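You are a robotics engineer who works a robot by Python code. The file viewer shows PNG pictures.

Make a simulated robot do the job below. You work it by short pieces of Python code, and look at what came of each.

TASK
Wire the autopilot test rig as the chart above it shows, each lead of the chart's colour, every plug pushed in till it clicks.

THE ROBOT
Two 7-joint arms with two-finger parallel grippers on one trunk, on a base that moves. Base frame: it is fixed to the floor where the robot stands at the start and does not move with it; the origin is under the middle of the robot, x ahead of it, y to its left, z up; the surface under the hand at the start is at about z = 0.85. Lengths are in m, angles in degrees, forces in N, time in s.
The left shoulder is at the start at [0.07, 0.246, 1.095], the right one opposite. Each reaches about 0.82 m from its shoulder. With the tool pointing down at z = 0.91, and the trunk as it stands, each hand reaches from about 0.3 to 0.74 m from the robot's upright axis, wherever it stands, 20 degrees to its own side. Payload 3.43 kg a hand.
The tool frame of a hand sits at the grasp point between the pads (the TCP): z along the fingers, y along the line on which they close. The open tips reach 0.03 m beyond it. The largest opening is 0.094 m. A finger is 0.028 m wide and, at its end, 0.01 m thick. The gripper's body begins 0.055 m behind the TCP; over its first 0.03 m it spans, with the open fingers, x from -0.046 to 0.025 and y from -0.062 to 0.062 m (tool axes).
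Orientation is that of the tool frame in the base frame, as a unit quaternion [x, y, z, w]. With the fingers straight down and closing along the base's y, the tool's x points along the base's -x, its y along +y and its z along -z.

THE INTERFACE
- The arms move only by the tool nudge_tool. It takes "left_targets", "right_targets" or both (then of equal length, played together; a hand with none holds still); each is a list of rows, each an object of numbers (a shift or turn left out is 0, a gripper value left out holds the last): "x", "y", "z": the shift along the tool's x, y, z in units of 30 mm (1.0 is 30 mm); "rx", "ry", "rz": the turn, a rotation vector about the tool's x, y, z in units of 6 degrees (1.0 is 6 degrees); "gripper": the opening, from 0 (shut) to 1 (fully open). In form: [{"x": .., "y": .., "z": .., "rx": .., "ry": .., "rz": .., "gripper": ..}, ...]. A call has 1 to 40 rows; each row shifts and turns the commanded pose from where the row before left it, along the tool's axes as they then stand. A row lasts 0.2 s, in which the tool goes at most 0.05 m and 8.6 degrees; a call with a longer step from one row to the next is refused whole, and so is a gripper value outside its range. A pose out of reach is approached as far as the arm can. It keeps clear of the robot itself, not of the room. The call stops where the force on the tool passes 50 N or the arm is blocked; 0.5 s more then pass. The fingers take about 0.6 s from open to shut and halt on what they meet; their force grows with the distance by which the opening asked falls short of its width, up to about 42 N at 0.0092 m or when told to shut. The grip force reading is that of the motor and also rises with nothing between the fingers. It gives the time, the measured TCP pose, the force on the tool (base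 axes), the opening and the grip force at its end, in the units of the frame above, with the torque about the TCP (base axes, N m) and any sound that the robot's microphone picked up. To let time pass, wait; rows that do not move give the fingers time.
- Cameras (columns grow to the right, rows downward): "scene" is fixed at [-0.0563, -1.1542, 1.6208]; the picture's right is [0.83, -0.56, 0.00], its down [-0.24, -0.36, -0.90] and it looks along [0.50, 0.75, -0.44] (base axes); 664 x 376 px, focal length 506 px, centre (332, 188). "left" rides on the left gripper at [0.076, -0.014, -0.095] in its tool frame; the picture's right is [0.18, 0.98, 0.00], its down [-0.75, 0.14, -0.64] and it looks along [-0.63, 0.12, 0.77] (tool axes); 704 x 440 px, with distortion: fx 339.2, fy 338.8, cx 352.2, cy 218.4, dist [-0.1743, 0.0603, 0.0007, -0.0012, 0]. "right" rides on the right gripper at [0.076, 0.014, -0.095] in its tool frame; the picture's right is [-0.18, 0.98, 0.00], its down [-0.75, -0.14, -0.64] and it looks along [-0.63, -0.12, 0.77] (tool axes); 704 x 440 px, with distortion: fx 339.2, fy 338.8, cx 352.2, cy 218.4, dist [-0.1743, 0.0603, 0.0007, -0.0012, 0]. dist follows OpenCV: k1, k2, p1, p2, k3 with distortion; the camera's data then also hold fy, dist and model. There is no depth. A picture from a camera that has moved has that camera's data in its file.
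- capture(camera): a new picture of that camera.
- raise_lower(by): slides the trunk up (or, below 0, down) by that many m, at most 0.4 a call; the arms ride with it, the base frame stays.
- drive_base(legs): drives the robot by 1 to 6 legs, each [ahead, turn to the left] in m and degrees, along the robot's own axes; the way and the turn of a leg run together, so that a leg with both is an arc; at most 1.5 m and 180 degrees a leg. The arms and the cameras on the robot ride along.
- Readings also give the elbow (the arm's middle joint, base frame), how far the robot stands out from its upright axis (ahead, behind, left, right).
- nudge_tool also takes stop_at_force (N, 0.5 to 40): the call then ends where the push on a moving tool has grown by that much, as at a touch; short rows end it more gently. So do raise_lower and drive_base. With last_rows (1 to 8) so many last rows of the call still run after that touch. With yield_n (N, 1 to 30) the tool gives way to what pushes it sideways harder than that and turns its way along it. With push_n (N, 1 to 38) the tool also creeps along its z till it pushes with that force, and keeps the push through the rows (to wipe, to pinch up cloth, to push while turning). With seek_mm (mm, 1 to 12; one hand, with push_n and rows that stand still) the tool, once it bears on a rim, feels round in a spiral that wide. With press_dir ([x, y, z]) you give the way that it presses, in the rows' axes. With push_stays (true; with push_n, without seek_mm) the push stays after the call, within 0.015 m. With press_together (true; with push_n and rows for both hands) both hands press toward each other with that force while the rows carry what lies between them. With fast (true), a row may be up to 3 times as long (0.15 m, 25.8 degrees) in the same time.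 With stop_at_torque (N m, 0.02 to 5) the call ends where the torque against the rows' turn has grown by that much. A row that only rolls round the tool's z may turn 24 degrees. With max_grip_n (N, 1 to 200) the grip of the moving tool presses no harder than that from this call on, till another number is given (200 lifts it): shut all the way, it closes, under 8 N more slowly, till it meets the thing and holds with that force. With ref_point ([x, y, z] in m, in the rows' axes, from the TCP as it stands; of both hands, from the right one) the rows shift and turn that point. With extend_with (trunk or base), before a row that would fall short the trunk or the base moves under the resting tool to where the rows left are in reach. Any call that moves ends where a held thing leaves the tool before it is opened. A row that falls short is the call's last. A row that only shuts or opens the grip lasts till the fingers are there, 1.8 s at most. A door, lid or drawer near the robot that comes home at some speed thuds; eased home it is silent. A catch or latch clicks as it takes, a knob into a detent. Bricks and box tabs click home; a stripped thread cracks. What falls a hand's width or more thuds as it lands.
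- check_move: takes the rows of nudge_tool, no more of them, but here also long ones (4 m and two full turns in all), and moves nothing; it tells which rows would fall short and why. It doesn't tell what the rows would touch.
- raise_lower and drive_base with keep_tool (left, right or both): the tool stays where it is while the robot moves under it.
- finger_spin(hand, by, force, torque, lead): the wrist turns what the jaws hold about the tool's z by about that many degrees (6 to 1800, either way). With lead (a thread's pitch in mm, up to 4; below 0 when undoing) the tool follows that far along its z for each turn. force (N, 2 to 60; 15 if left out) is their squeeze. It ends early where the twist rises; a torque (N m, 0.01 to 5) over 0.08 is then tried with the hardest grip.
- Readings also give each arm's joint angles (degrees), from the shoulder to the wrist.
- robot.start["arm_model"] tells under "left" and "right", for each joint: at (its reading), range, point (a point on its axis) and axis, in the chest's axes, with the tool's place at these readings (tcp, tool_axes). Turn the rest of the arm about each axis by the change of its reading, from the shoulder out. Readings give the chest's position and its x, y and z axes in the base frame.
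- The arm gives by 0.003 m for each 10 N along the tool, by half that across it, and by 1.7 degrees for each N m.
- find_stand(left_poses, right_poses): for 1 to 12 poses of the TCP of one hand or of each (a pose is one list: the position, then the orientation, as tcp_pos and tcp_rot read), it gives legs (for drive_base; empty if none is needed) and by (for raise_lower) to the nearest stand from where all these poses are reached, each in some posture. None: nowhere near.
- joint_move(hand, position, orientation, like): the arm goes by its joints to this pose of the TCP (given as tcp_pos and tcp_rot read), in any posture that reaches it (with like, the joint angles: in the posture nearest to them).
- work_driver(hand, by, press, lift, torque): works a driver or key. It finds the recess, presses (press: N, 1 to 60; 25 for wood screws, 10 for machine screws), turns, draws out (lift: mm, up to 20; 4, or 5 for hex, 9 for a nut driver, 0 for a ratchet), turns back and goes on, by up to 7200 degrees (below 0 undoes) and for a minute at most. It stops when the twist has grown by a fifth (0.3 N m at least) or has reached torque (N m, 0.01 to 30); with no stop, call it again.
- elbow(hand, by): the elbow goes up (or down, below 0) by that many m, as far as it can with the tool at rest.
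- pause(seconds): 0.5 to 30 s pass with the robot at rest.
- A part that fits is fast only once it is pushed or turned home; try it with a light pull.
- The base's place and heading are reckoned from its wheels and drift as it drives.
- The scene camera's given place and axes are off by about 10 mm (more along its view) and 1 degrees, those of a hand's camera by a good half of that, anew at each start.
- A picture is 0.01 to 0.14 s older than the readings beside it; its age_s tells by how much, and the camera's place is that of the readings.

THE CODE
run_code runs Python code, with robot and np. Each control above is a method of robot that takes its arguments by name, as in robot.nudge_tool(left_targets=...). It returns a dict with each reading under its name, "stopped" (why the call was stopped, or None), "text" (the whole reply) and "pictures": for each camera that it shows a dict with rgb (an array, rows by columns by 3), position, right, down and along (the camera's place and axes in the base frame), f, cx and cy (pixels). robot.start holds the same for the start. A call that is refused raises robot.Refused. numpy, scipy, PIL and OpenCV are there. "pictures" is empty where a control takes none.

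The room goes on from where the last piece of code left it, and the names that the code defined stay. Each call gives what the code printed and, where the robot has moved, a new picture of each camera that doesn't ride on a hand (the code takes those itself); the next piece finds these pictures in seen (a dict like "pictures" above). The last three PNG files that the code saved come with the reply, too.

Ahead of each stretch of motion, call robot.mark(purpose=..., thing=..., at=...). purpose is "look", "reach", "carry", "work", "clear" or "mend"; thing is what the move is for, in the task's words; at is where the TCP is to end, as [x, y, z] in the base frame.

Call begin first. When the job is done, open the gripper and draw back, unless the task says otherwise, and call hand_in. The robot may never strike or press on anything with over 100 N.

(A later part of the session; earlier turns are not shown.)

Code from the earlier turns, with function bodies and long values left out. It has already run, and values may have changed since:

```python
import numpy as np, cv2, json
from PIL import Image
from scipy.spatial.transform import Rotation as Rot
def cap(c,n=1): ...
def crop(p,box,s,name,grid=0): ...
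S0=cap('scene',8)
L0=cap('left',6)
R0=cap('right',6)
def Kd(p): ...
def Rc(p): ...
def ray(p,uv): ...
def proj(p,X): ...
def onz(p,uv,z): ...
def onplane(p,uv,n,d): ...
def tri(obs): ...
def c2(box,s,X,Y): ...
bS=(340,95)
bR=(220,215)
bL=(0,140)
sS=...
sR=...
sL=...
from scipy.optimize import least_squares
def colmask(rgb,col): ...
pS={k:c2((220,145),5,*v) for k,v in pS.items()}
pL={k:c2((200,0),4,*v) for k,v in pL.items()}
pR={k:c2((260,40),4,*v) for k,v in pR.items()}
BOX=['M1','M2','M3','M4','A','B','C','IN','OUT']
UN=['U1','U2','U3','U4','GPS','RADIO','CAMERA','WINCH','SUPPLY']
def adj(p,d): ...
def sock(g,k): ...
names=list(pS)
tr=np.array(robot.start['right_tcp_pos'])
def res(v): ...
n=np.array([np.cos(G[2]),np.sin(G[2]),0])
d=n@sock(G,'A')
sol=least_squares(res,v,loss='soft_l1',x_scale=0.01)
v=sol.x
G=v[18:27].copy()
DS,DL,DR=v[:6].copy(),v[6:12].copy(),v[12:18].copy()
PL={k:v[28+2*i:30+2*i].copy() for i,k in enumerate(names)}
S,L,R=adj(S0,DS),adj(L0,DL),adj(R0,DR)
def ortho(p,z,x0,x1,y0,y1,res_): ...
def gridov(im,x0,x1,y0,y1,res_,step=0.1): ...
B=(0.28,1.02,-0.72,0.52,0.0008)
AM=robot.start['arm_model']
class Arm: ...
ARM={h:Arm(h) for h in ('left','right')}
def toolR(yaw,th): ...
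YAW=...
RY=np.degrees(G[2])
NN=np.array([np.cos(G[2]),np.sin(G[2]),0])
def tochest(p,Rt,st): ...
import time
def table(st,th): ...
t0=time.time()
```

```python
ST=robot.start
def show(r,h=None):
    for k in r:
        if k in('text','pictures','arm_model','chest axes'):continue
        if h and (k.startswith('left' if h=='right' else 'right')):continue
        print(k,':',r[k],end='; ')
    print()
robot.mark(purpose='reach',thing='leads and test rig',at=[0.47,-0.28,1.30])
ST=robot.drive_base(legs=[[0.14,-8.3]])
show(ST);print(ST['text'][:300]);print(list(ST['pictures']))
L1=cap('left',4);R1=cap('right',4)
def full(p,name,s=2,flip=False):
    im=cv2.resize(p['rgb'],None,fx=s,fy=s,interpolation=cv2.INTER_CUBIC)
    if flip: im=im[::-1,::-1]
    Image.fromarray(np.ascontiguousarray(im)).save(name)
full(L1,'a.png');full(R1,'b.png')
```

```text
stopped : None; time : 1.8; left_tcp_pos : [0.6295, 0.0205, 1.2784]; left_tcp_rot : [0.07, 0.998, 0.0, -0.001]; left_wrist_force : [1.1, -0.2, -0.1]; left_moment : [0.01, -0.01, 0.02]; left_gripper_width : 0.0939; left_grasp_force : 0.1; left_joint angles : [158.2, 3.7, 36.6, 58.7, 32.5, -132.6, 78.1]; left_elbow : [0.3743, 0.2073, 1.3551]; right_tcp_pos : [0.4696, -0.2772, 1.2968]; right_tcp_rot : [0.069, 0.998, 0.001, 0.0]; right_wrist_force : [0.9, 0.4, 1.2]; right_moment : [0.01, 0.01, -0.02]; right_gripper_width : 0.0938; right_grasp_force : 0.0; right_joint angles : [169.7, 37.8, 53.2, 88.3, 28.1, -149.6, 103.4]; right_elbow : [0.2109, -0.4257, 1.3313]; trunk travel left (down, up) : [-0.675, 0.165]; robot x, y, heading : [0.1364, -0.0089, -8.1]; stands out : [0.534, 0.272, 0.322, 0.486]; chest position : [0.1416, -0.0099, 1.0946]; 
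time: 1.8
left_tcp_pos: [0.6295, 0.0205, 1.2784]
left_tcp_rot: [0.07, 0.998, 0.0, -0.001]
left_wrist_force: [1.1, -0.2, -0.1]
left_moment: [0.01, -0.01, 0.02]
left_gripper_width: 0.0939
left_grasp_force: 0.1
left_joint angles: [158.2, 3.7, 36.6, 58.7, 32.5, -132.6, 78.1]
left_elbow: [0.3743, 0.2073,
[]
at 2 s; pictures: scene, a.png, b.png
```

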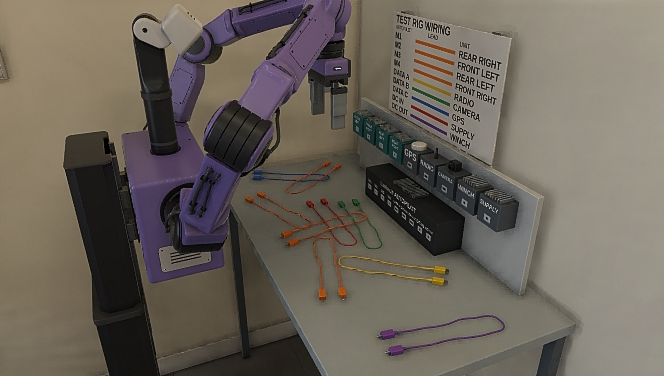

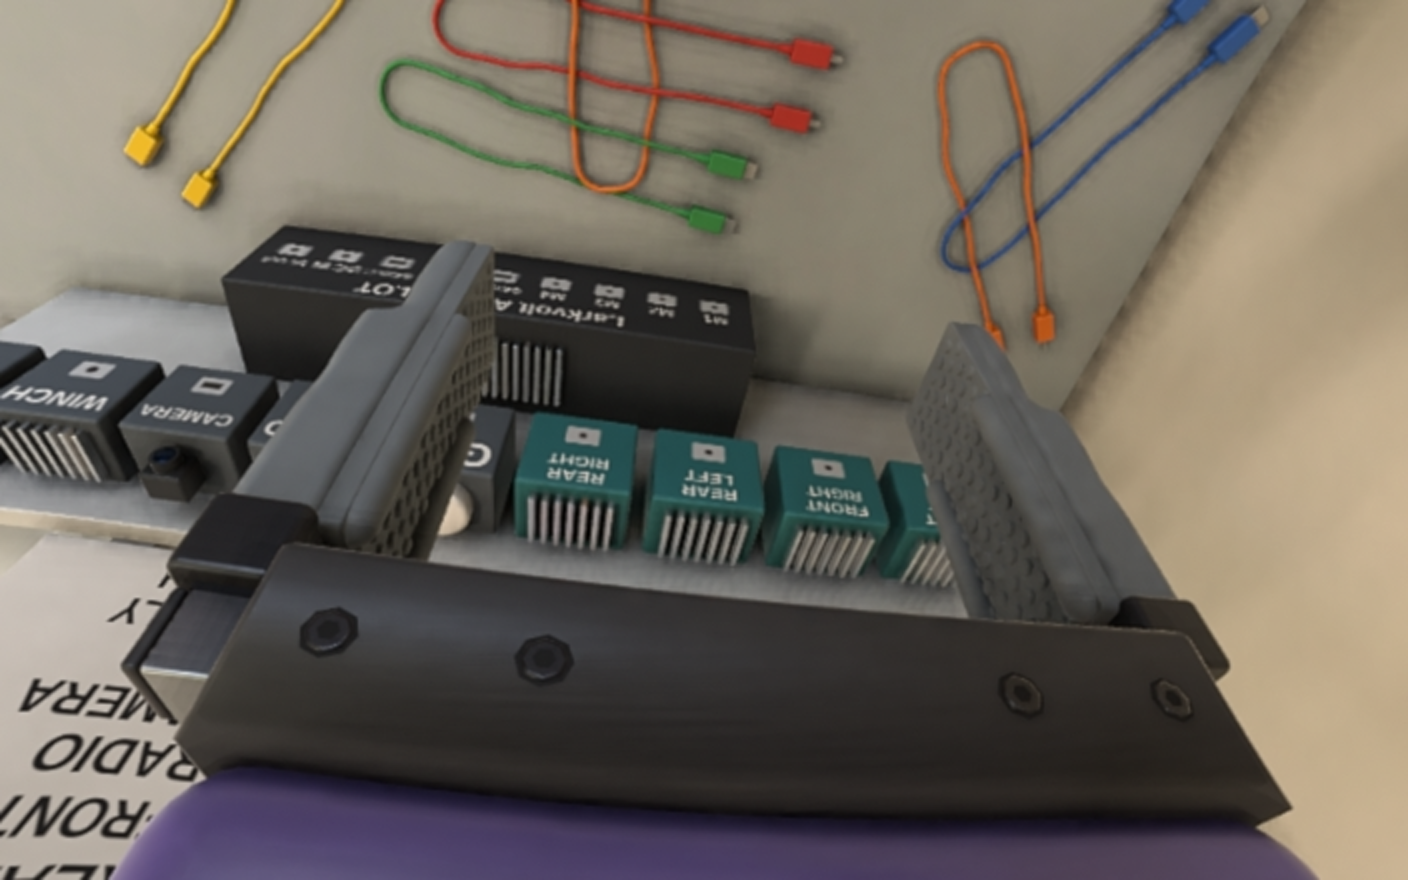

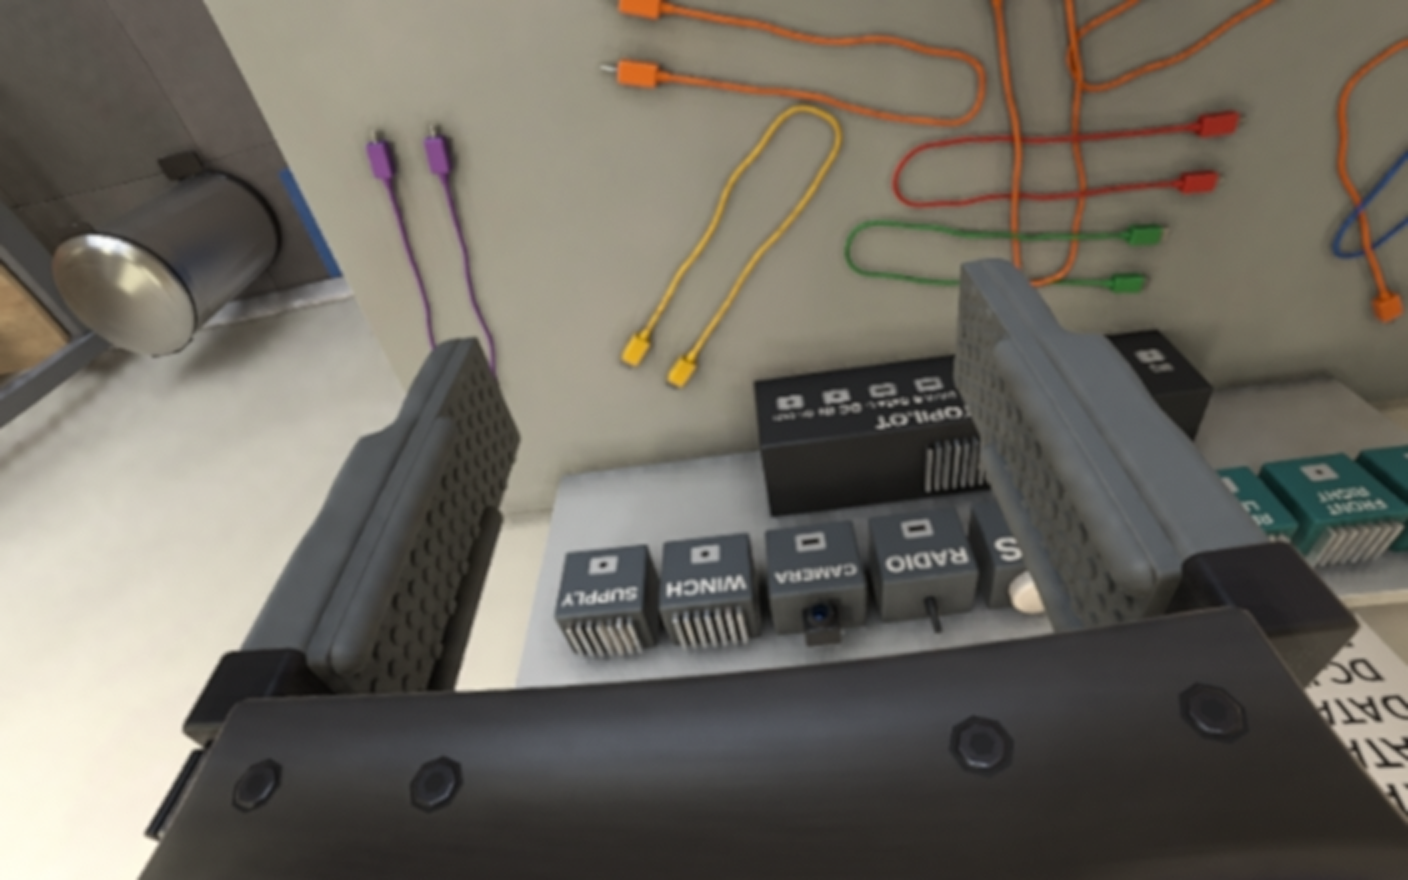

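```python
def tpose(r,h): return np.array(r[h+'_tcp_pos']),Rot.from_quat(r[h+'_tcp_rot']).as_matrix()
for h,pp,rr in (('left',L0,robot.start),('left',L1,ST),('right',R0,robot.start),('right',R1,ST)):
    p,Rt=tpose(rr,h);print(h,Rt.T@(pp['position']-p),(Rt.T@Rc(pp)).T.ravel())
r=robot.capture(camera='right');print(r.keys());print(r['text'])
def make_rows(p0,R0_,way,vmax=0.04,wmax=7.5,g0=None,ease=True):
    """way: list of (p,R or (yaw,th),grip or None). smooth path through them"""
    Ps=[np.array(p0,float)];Rs=[R0_];Gs=[g0]
    for w in way: Ps.append(np.array(w[0],float));Rs.append(w[1]);Gs.append(w[2] if len(w)>2 and w[2] is not None else Gs[-1])
    # dense polyline in 'row time'
    T=[0]
    for i in range(1,len(Ps)):
        a=np.degrees(Rot.from_matrix(Rs[i-1].T@Rs[i]).magnitude())
        T.append(T[-1]+max(np.linalg.norm(Ps[i]-Ps[i-1])/vmax,a/wmax,1e-3))
    T=np.array(T)
    from scipy.interpolate import PchipInterpolator
    from scipy.spatial.transform import Slerp
    fp=PchipInterpolator(T,np.array(Ps)) if len(T)>2 else (lambda t:Ps[0]+(Ps[1]-Ps[0])*t/T[-1])
    fr=Slerp(T,Rot.from_matrix(np.array(Rs)))
    n=int(np.ceil(T[-1]))+(1 if ease and T[-1]>1.5 else 0)
    while True:
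        w=np.ones(n)
        if ease and n>=3:w[0]=w[-1]=0.5
        ts=np.minimum(np.cumsum(w)/w.sum()*T[-1],T[-1]);rows=[];p,Rr=Ps[0],Rs[0];ok=True;traj=[]
        for t in ts:
            p2=np.array(fp(t));R2=fr(t).as_matrix()
            d=Rr.T@(p2-p);rv=np.degrees(Rot.from_matrix(Rr.T@R2).as_rotvec())
            if np.linalg.norm(d)>0.049 or np.linalg.norm(rv)>8.5:ok=False;break
            row=dict(zip(('x','y','z','rx','ry','rz'),[float(a) for a in np.r_[d/0.03,rv/6]]))
            if Gs[-1] is not None and g0 is not None and any(abs(g-g0)>1e-6 for g in Gs): row['gripper']=float(np.clip(np.interp(t,T,Gs),0,1))
            rows.append(row);traj.append((p2,R2));p,Rr=p2,R2
        if ok:return rows,traj
        n+=1
TH=25.
# plug frame -> TCP. finger's lowest corner lies 0.033 under the TCP, right below it
ZT=0.849
def pick_tcp(xy,yaw,h=0.0,back=0.0):
    n=np.array([np.cos(np.radians(yaw)),np.sin(np.radians(yaw)),0])
    return np.r_[xy,ZT+0.0331+0.0015+h]-n*(0.0165+back)
p,Rt=tpose(ST,'right')
rows,tj=make_rows(p,Rt,[(pick_tcp(PL['y1'],-46,0.06,0.02),toolR(-46,TH),0.4)],g0=1.0)
print(len(rows));print(robot.check_move(right_targets=rows)['text'])
```

```text
left [ 0.0769 -0.0149 -0.0956] [ 0.1833  0.983   0.0017 -0.7531  0.1416 -0.6425 -0.6319  0.1165  0.7663]
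left [ 0.0756 -0.0151 -0.0956] [ 0.1828  0.9832 -0.0012 -0.7537  0.1393 -0.6423 -0.6313  0.1183  0.7665]
right [ 0.0747  0.0153 -0.095 ] [-0.184   0.9829 -0.0002 -0.7531 -0.1411 -0.6426 -0.6317 -0.1181  0.7662]
right [ 0.0762  0.0145 -0.0945] [-0.1837  0.983  -0.0015 -0.7532 -0.1417 -0.6423 -0.6316 -0.1168  0.7664]
dict_keys(['stopped', 'text', 'taken', 'pictures'])
taken
12
every row is in reach
at 2 s; pictures: scene
```

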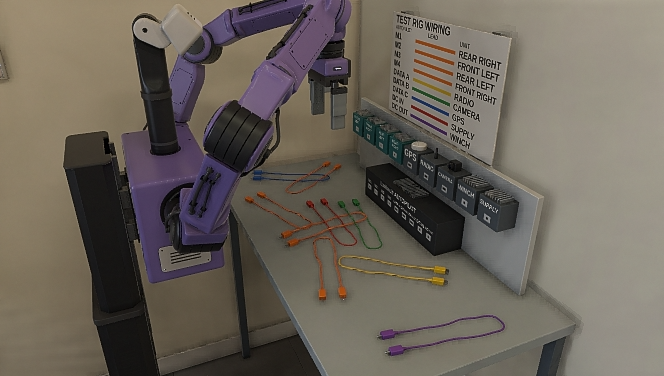

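```python
TH=18.
def fcorner(th,x,z):
    t=np.radians(th);return -x*np.cos(t)+z*np.sin(t), -x*np.sin(t)-z*np.cos(t)
FWD=0.0130   # plug centre lies this far ahead of the TCP
LOW=-fcorner(TH,0.014,0.03)[1]
def nvec(yaw): return np.array([np.cos(np.radians(yaw)),np.sin(np.radians(yaw)),0])
def pick_tcp(xy,yaw,h=0.0,back=0.0): return np.r_[xy[:2],ZT+LOW+0.0012+h]-nvec(yaw)*(FWD+back)
GRIP={'left':1.0,'right':1.0}
CMD={h:tpose(ST,h) for h in ('left','right')}
LOG=[]
def brief(r,h):
    print('t',r['time'],'stop',r['stopped'],'pos',r[h+'_tcp_pos'],'F',r[h+'_wrist_force'],'M',r[h+'_moment'],'w',r[h+'_gripper_width'],'gf',r[h+'_grasp_force'],'q',r[h+'_joint angles'],'elb',r[h+'_elbow'],'chest z',r['chest position'][2])
    known=('time','left_','right_','trunk','robot x','stands','chest')
    for l in r['text'].split('\n'):
        if not l.startswith(known):print('   >',l)
def go(h,way,check=True,dry=False,start=None,vmax=0.04,wmax=7.5,ease=True,extra=None,**kw):
    global ST
    p,Rt=start if start is not None else tpose(ST,h)
    rows,tj=make_rows(p,Rt,way,vmax,wmax,GRIP[h],ease)
    if extra: rows=rows+extra
    if check or dry:
        t=robot.check_move(**{h+'_targets':rows})['text']
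        if dry or 'every row is in reach' not in t:
            print(len(rows),'rows; check:',t);return None
    ST=robot.nudge_tool(**{h+'_targets':rows},**kw)
    for rw in rows:
        if 'gripper' in rw:GRIP[h]=rw['gripper']
    CMD[h]=tj[-1];LOG.append((h,tj[-1],ST))
    p2,R2=tpose(ST,h)
    print(len(rows),'rows; err mm',((p2-tj[-1][0])*1000).round(1),'deg',np.degrees(Rot.from_matrix(R2@tj[-1][1].T).as_rotvec()).round(2))
    brief(ST,h);return ST
tgt=pick_tcp(PL['g1'],78,0.05,0.01)
robot.mark(purpose='reach',thing='green lead, first plug',at=list(map(float,tgt)))
r=go('right',[(np.array([0.60,-0.13,1.04]),toolR(45,12),0.55),(tgt,toolR(78,TH),0.38)])
if r:
    print(list(r['pictures']))
    R2=cap('right',3);full(R2,'a.png')
```

```text
15 rows; err mm [0.3 0.8 0.8] deg [-0.32  0.1   0.18]
t 5.5 stop None pos [0.71, 0.0223, 0.9339] F [0.2, -0.3, 0.5] M [-0.04, 0.0, -0.01] w 0.0352 gf 0.0 q [91.3, 0.5, 91.2, 59.9, -54.7, -90.5, -1.0] elb [0.4624, -0.2801, 1.1046] chest z 1.0983
   > right joints allow a turn about the tool's z of: [210.0, -180.0]
[]
at 6 s; pictures: scene, a.png
```

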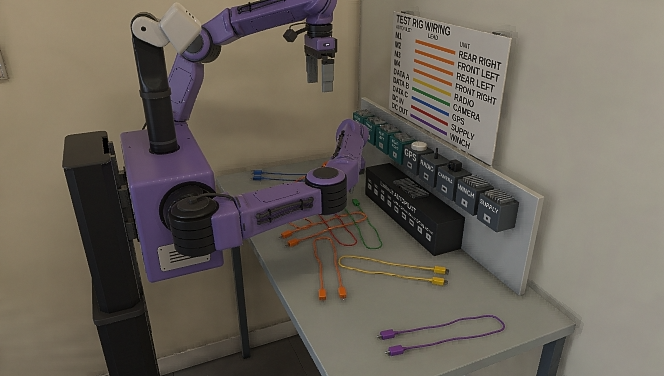

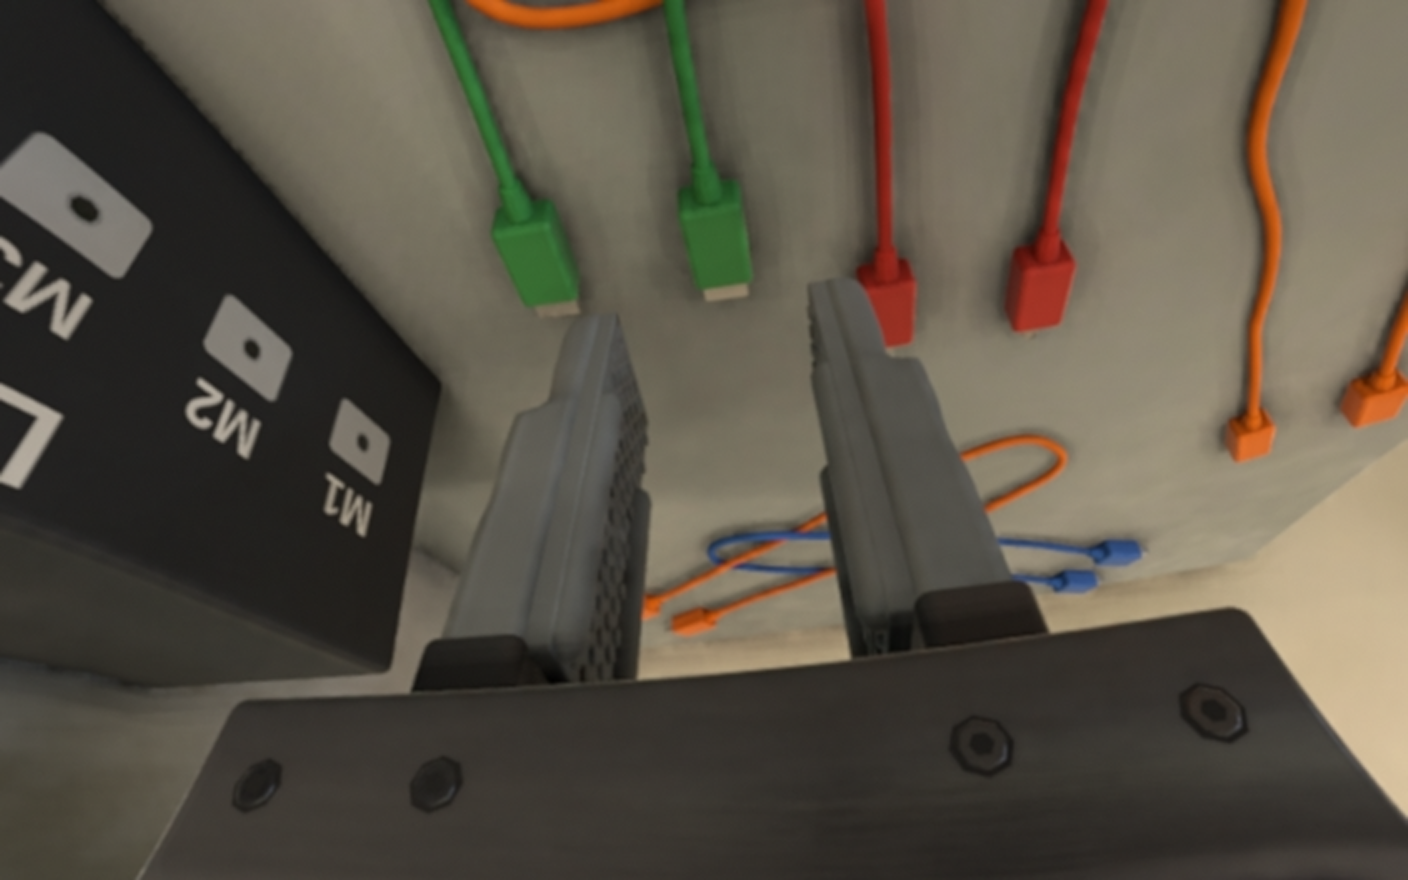

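```python
DCAM={'left':DL.copy(),'right':DR.copy(),'scene':DS.copy()}
def rigaxes(g): n=np.array([np.cos(g[2]),np.sin(g[2]),0]);return n,np.array([-n[1],n[0],0])
def patch(p,c,e1,e2,half=(0.02,0.02),rs=0.00025):
    a=np.arange(-half[0],half[0]+rs/2,rs);b=np.arange(-half[1],half[1]+rs/2,rs)
    A,Bv=np.meshgrid(a,b);Pn=c+A[...,None]*e1+Bv[...,None]*e2
    cc=(Pn.reshape(-1,3)-np.array(p['position']))@Rc(p);ok=(cc[:,2]>0.02)&(np.hypot(cc[:,0],cc[:,1])<1.7*cc[:,2])
    uv=proj(p,Pn.reshape(-1,3)).astype(np.float32);uv[~ok]=-10
    return cv2.remap(p['rgb'],uv[:,0].reshape(A.shape),uv[:,1].reshape(A.shape),cv2.INTER_CUBIC),a,b
def findplate(p,k,g,half=0.021):
    n,t=rigaxes(g);c=sock(g,k)
    uv=proj(p,c);cc=(c-np.array(p['position']))@Rc(p)
    if cc[2]<0.03 or np.hypot(cc[0],cc[1])>1.5*cc[2] or not(5<uv[0]<p['rgb'].shape[1]-5 and 5<uv[1]<p['rgb'].shape[0]-5):return None
    im,a,b=patch(p,c,-t,np.array([0,0,-1.]),(half,half))
    gr=im.astype(float).min(2);N=len(a)
    ce=gr[N//2-45:N//2+45,N//2-45:N//2+45];hi=np.percentile(ce,85);lo=np.percentile(gr,15)
    m=(gr>(hi+lo)/2).astype(np.uint8)
    from scipy import ndimage as ni
    m=ni.binary_fill_holes(ni.binary_closing(m,iterations=2));m=ni.binary_opening(m,np.ones((15,15)))
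    lab,nl=ni.label(m)
    if nl==0:return dict(im=im,ok=False)
    ds=[np.hypot(*(np.array(ni.center_of_mass(lab==i+1))-N//2)) for i in range(nl)];i=int(np.argmin(ds));mm=lab==i+1
    cy,cx=ni.center_of_mass(mm);ys,xs=np.nonzero(mm);w,hh=np.sqrt(12*xs.var())*0.25,np.sqrt(12*ys.var())*0.25
    X=c-t*np.interp(cx,np.arange(N),a)-np.array([0,0,1.])*np.interp(cy,np.arange(N),b)
    im=im.copy();cs,_=cv2.findContours(mm.astype(np.uint8),cv2.RETR_EXTERNAL,cv2.CHAIN_APPROX_NONE);cv2.drawContours(im,cs,-1,(255,0,0),1)
    cv2.drawMarker(im,(N//2,N//2),(0,255,0),cv2.MARKER_CROSS,8)
    return dict(im=im,ok=True,uv=proj(p,X),off=np.array([(X-c)@t,(X-c)[2]])*1000,w=w,h=hh,fill=mm.sum()/16/(w*hh),dist=np.linalg.norm(c-p['position']))
def plates(p,cam,g,name=None):
    q=adj(p,DCAM[cam]);out={};ims=[]
    for k in BOX+UN:
        f=findplate(q,k,g)
        if f is None:continue
        im=f['im'].copy();cv2.putText(im,k,(2,12),0,0.45,(255,255,0),1)
        if f['ok']:
            out[k]=f;cv2.putText(im,'%.1fx%.1f %.2f'%(f['w'],f['h'],f['fill']),(2,150),0,0.42,(255,255,0),1);cv2.putText(im,'%.1f %.1f'%tuple(f['off']),(2,164),0,0.42,(0,255,255),1)
        ims.append(im)
    if name and ims:
        while len(ims)%9:ims.append(ims[0]*0)
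        Image.fromarray(np.vstack([np.hstack(ims[i:i+9]) for i in range(0,len(ims),9)])).save(name)
    return out
fL1=plates(L1,'left',G,'a.png');fR1=plates(R1,'right',G,'b.png');fR2=plates(R2,'right',G,'c.png')
```

```text
at 6 s; pictures: a.png, b.png, c.png
```

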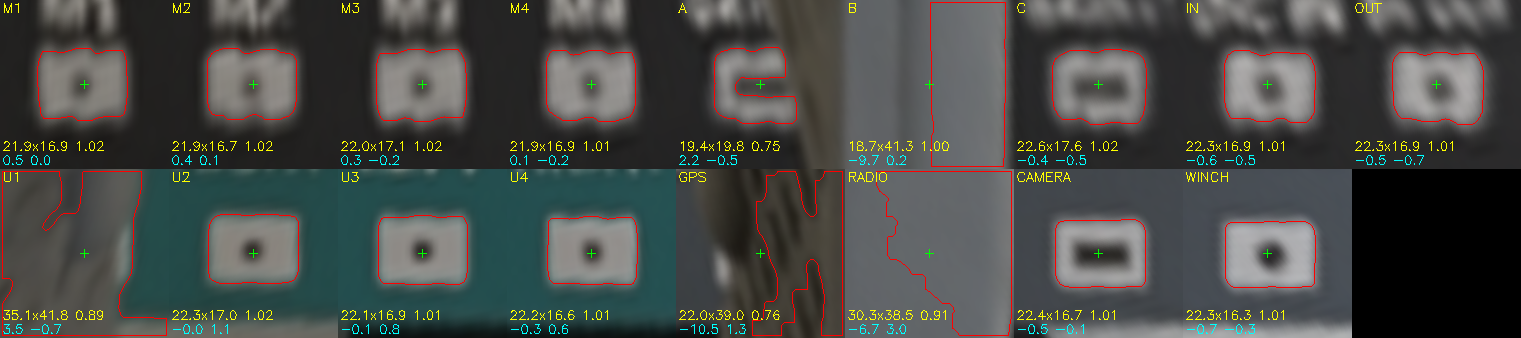

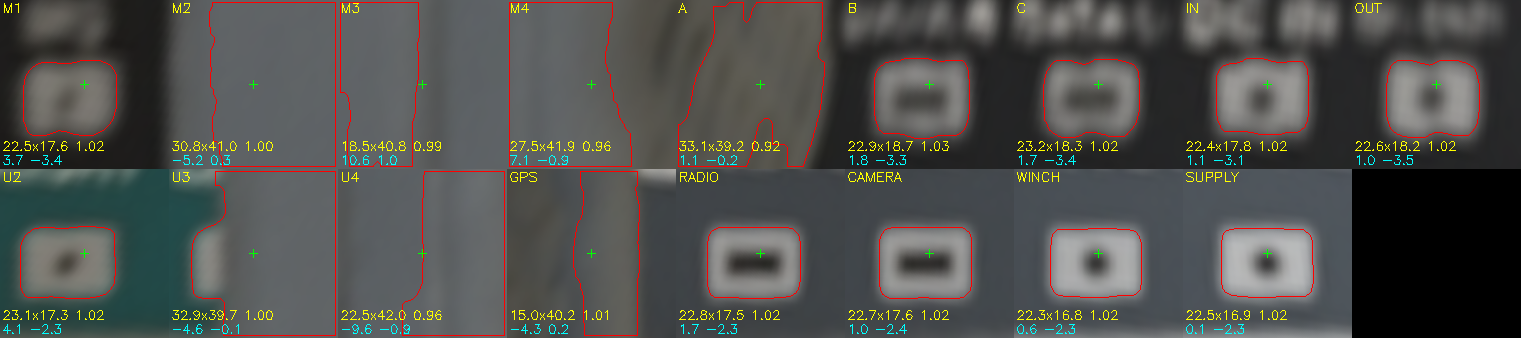

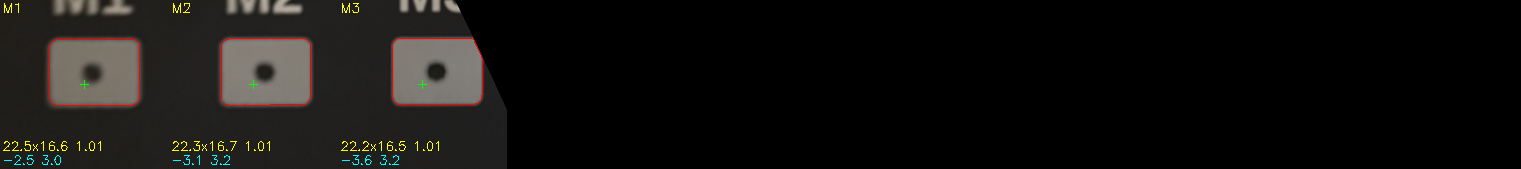

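```python
def good(f): return abs(f['w']-22.3)<1.1 and abs(f['h']-17)<1.4 and abs(f['fill']-1.01)<0.03
VIEWS=[]
def addview(p,cam,g=None,stand=1,name=None,skip=(),verbose=True):
    f=plates(p,cam,G if g is None else g,name)
    obs={k:x['uv'] for k,x in f.items() if good(x) and k not in skip}
    if verbose:print(cam,{k:tuple(f[k]['off'].round(1).tolist()) for k in obs})
    q={k:p[k] for k in p if k not in('rgbf',)}
    VIEWS.append(dict(p=q,cam=cam,stand=stand,obs=obs,pts={}));return VIEWS[-1]
addview(L0,'left',stand=0);addview(R0,'right',stand=0);addview(L1,'left');addview(R1,'right');addview(R2,'right')
VIEWS.append(dict(p=S0,cam='scene',stand=0,obs={k:np.array(c2(bS,7,*sS[k])) for k in sS},pts={k:pS[k] for k in pS}))
VIEWS[0]['pts']=dict(pL);VIEWS[1]['pts']=dict(pR)
def fproj(R,o,K,d,X):
    c=(X-o)@R;x=c[:,0]/c[:,2];y=c[:,1]/c[:,2];r2=x*x+y*y;f=1+d[0]*r2+d[1]*r2*r2
    xd=x*f+2*d[2]*x*y+d[3]*(r2+2*x*x);yd=y*f+d[2]*(r2+2*y*y)+2*d[3]*x*y
    return np.stack([K[0,0]*xd+K[0,2],K[1,1]*yd+K[1,2]],1)
MOUNT={'left':(np.array([0.076,-0.0145,-0.095]),np.array([[0.1835,0.983,0],[-0.7532,0.1408,-0.6425],[-0.6316,0.1175,0.7663]]).T),
       'right':(np.array([0.076,0.0145,-0.095]),np.array([[-0.1835,0.983,0],[-0.7532,-0.1408,-0.6425],[-0.6316,-0.1175,0.7663]]).T)}
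def toolcam(h,p,d=None):
    q=dict(p);q['position']=MOUNT[h][0];q['right'],q['down'],q['along']=MOUNT[h][1].T
    return adj(q,DCAM[h] if d is None else d)
FING={'left':[],'right':[]}  # (tool point, uv, sigma)
rv2m=lambda r:cv2.Rodrigues(np.array(r,float))[0]
def BA(verbose=True,sp=0.0006,sr=0.0012):
    global G,DRIFT,PL
    nv=len(VIEWS);cams=['left','right','scene']
    pre=[(Rc(w['p']),np.array(w['p']['position']),*Kd(w['p'])) for w in VIEWS]
    def unpack(v): return {c:v[6*i:6*i+6] for i,c in enumerate(cams)},v[18:27],v[27:30],v[30],v[31:31+2*len(names)].reshape(-1,2),v[31+2*len(names):].reshape(-1,6)
    def res(v,rep=False):
        D,g,dr,zp,X,E=unpack(v);r=[];SK={k:sock(g,k) for k in BOX+UN}
        for i,w in enumerate(VIEWS):
            R,o,K,d=pre[i];dd=D[w['cam']]+E[i];o=o+R@dd[:3];R=R@rv2m(dd[3:])
            if w['stand']==0:Rz=rv2m([0,0,dr[2]]);o=Rz@o+[dr[0],dr[1],0];R=Rz@R
            if w['obs']:
                e=fproj(R,o,K,d,np.array([SK[k] for k in w['obs']]))-np.array(list(w['obs'].values()));r.append(e.ravel()/0.25)
                if rep:print(i,w['cam'],len(e),'rms px',np.sqrt((e**2).mean()).round(2),'pose',(R@E[i,:3]*1000).round(1),np.degrees(E[i,3:]).round(2))
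            if w['pts']:
                e=fproj(R,o,K,d,np.array([[*X[names.index(k)],zp] for k in w['pts']]))-np.array(list(w['pts'].values()));r.append(e.ravel()/0.6)
            r.append(E[i]/np.r_[[sp]*3,[sr]*3])
        for h in FING:
            if FING[h]:
                K,d=Kd(L0);o=MOUNT[h][0]+MOUNT[h][1]@D[h][:3];R=MOUNT[h][1]@rv2m(D[h][3:])
                e=fproj(R,o,K,d,np.array([f[0] for f in FING[h]]))-np.array([f[1] for f in FING[h]]);r.append((e/np.array([f[2] for f in FING[h]]).reshape(len(e),-1)).ravel())
                if rep:print(h,'finger res',e.round(1).tolist())
        r+=[D['scene']/[0.008,0.008,0.02,0.015,0.015,0.015],D['left']/np.r_[[0.004]*3,[0.008]*3],D['right']/np.r_[[0.004]*3,[0.008]*3],dr/[0.003,0.003,0.004],[(zp-0.857)/0.006]]
        return np.concatenate(r)
    v0=np.r_[DCAM['left'],DCAM['right'],DCAM['scene'],G,DRIFT,0.857,np.array([PL[k] for k in names]).ravel(),np.zeros(6*nv)]
    s=least_squares(res,v0,loss='soft_l1',x_scale=0.001,max_nfev=25)
    D,g,dr,zp,X,E=unpack(s.x);G=g.copy();DRIFT=dr.copy()
    for c in cams:DCAM[c]=D[c].copy()
    for i,k in enumerate(names):PL[k]=X[i].copy()
    for i,w in enumerate(VIEWS):w['E']=E[i].copy()
    if verbose:
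        res(s.x,True);sd=np.sqrt(np.diag(np.linalg.inv(s.jac.T@s.jac)))
        for i,c in enumerate(cams):print(c,(D[c][:3]*1000).round(1),np.degrees(D[c][3:]).round(2),'+-',(sd[6*i:6*i+3]*1000).round(1))
        print('G',G,np.degrees(G[2]).round(2),'+-',(sd[18:27]*1000).round(1),'drift',dr,'zp',round(zp,4))
DRIFT=np.zeros(3);t0=time.time();BA();print(time.time()-t0)
def drawpts(p,q,pts,box,s,name,lines=()):
    x0,y0,x1,y1=box;im=cv2.resize(p['rgb'][y0:y1,x0:x1],None,fx=s,fy=s,interpolation=cv2.INTER_CUBIC).copy()
    f=lambda X:tuple(int(round(a)) for a in ((proj(q,X)-[x0,y0]+0.5)*s-0.5))
    for X in pts:cv2.drawMarker(im,f(X),(255,0,255),cv2.MARKER_CROSS,10)
    for a,b in lines:
        a,b=np.array(a),np.array(b)
        for u in range(6):cv2.line(im,f(a+(b-a)*u/6),f(a+(b-a)*(u+1)/6),(255,255,0),1)
    if name:Image.fromarray(im).save(name)
    return im
def fingerlines(w):
    Ls=[]
    for s in(1,-1):
        y=s*w/2;y2=s*(w/2+0.01)
        Ls+=[((0.014,y,0.03),(-0.014,y,0.03)),((0.014,y,0.03),(0.014,y,-0.0)),((-0.014,y,0.03),(-0.014,y,0.0)),((0.014,y,0.03),(0.014,y2,0.03)),((0.014,y2,0.03),(0.014,y2,0.005))]
    return Ls
drawpts(R2,toolcam('right',R2),[],(230,70,500,300),5,'a.png',fingerlines(0.0352))
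drawpts(R1,toolcam('right',R1),[],(160,110,580,300),3.5,'b.png',fingerlines(0.0938))
drawpts(L1,toolcam('left',L1),[],(160,100,580,290),3.5,'c.png',fingerlines(0.0938))
```

```text
left {'M1': (-0.1, -0.2), 'M2': (-0.1, -0.2), 'C': (-0.2, 0.0), 'IN': (-0.3, 0.1), 'OUT': (-0.1, 0.2), 'CAMERA': (-0.0, 0.2)}
right {'M3': (-0.2, -0.3), 'M4': (-0.2, 0.0), 'IN': (-0.5, 1.0), 'OUT': (-0.2, 0.1), 'U4': (-0.2, -0.1), 'GPS': (-0.1, -0.1), 'RADIO': (-0.2, 0.1), 'CAMERA': (-0.1, 0.0), 'WINCH': (-0.0, 0.6), 'SUPPLY': (0.1, 0.7)}
left {'M1': (0.5, 0.0), 'M2': (0.4, 0.1), 'M3': (0.3, -0.2), 'M4': (0.1, -0.2), 'C': (-0.4, -0.5), 'IN': (-0.6, -0.5), 'OUT': (-0.5, -0.7), 'U2': (-0.0, 1.1), 'U3': (-0.1, 0.8), 'U4': (-0.3, 0.6), 'CAMERA': (-0.5, -0.1), 'WINCH': (-0.7, -0.3)}
right {'M1': (3.7, -3.4), 'C': (1.7, -3.4), 'IN': (1.1, -3.1), 'OUT': (1.0, -3.5), 'U2': (4.1, -2.3), 'RADIO': (1.7, -2.3), 'CAMERA': (1.0, -2.4), 'WINCH': (0.6, -2.3), 'SUPPLY': (0.1, -2.3)}
right {'M1': (-2.5, 3.0), 'M2': (-3.1, 3.2), 'M3': (-3.6, 3.2)}
0 left 6 rms px 0.04 pose [ 0.3 -0.   0. ] [-0.03 -0.    0.01]
1 right 10 rms px 0.09 pose [-0.2  0.  -0. ] [ 0.02  0.02 -0.01]
2 left 12 rms px 0.04 pose [-0.2  0.  -0. ] [ 0.03  0.   -0.01]
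3 right 9 rms px 0.05 pose [ 0.2 -0.1  0.1] [-0.02 -0.02 -0.  ]
4 right 3 rms px 0.05 pose [ 0.   0.1 -0.1] [-0. -0.  0.]
5 scene 18 rms px 0.14 pose [-0.  0. -0.] [-0. -0. -0.]
left [-1.2  3.3 -0.1] [0.08 0.   0.61] +- [1.6 2.7 2.3]
right [-2.4 -1.7  5.2] [ 0.11  0.18 -0.52] +- [1.8 2.6 2.5]
scene [-8.6  2.1 20.7] [-0.18 -1.76 -0.49] +- [7.  3.8 6.3]
G [ 0.7926 -0.1302 -0.1448  0.8988  0.0419  0.0352  0.0001  1.0344  0.0837] -8.3 +- [1.7 2.7 6.  3.3 0.2 0.4 0.2 3.2 0.3] drift [ 0.      0.001  -0.0015] zp 0.8631
5.469451189041138
at 6 s; pictures: a.png, b.png, c.png
```

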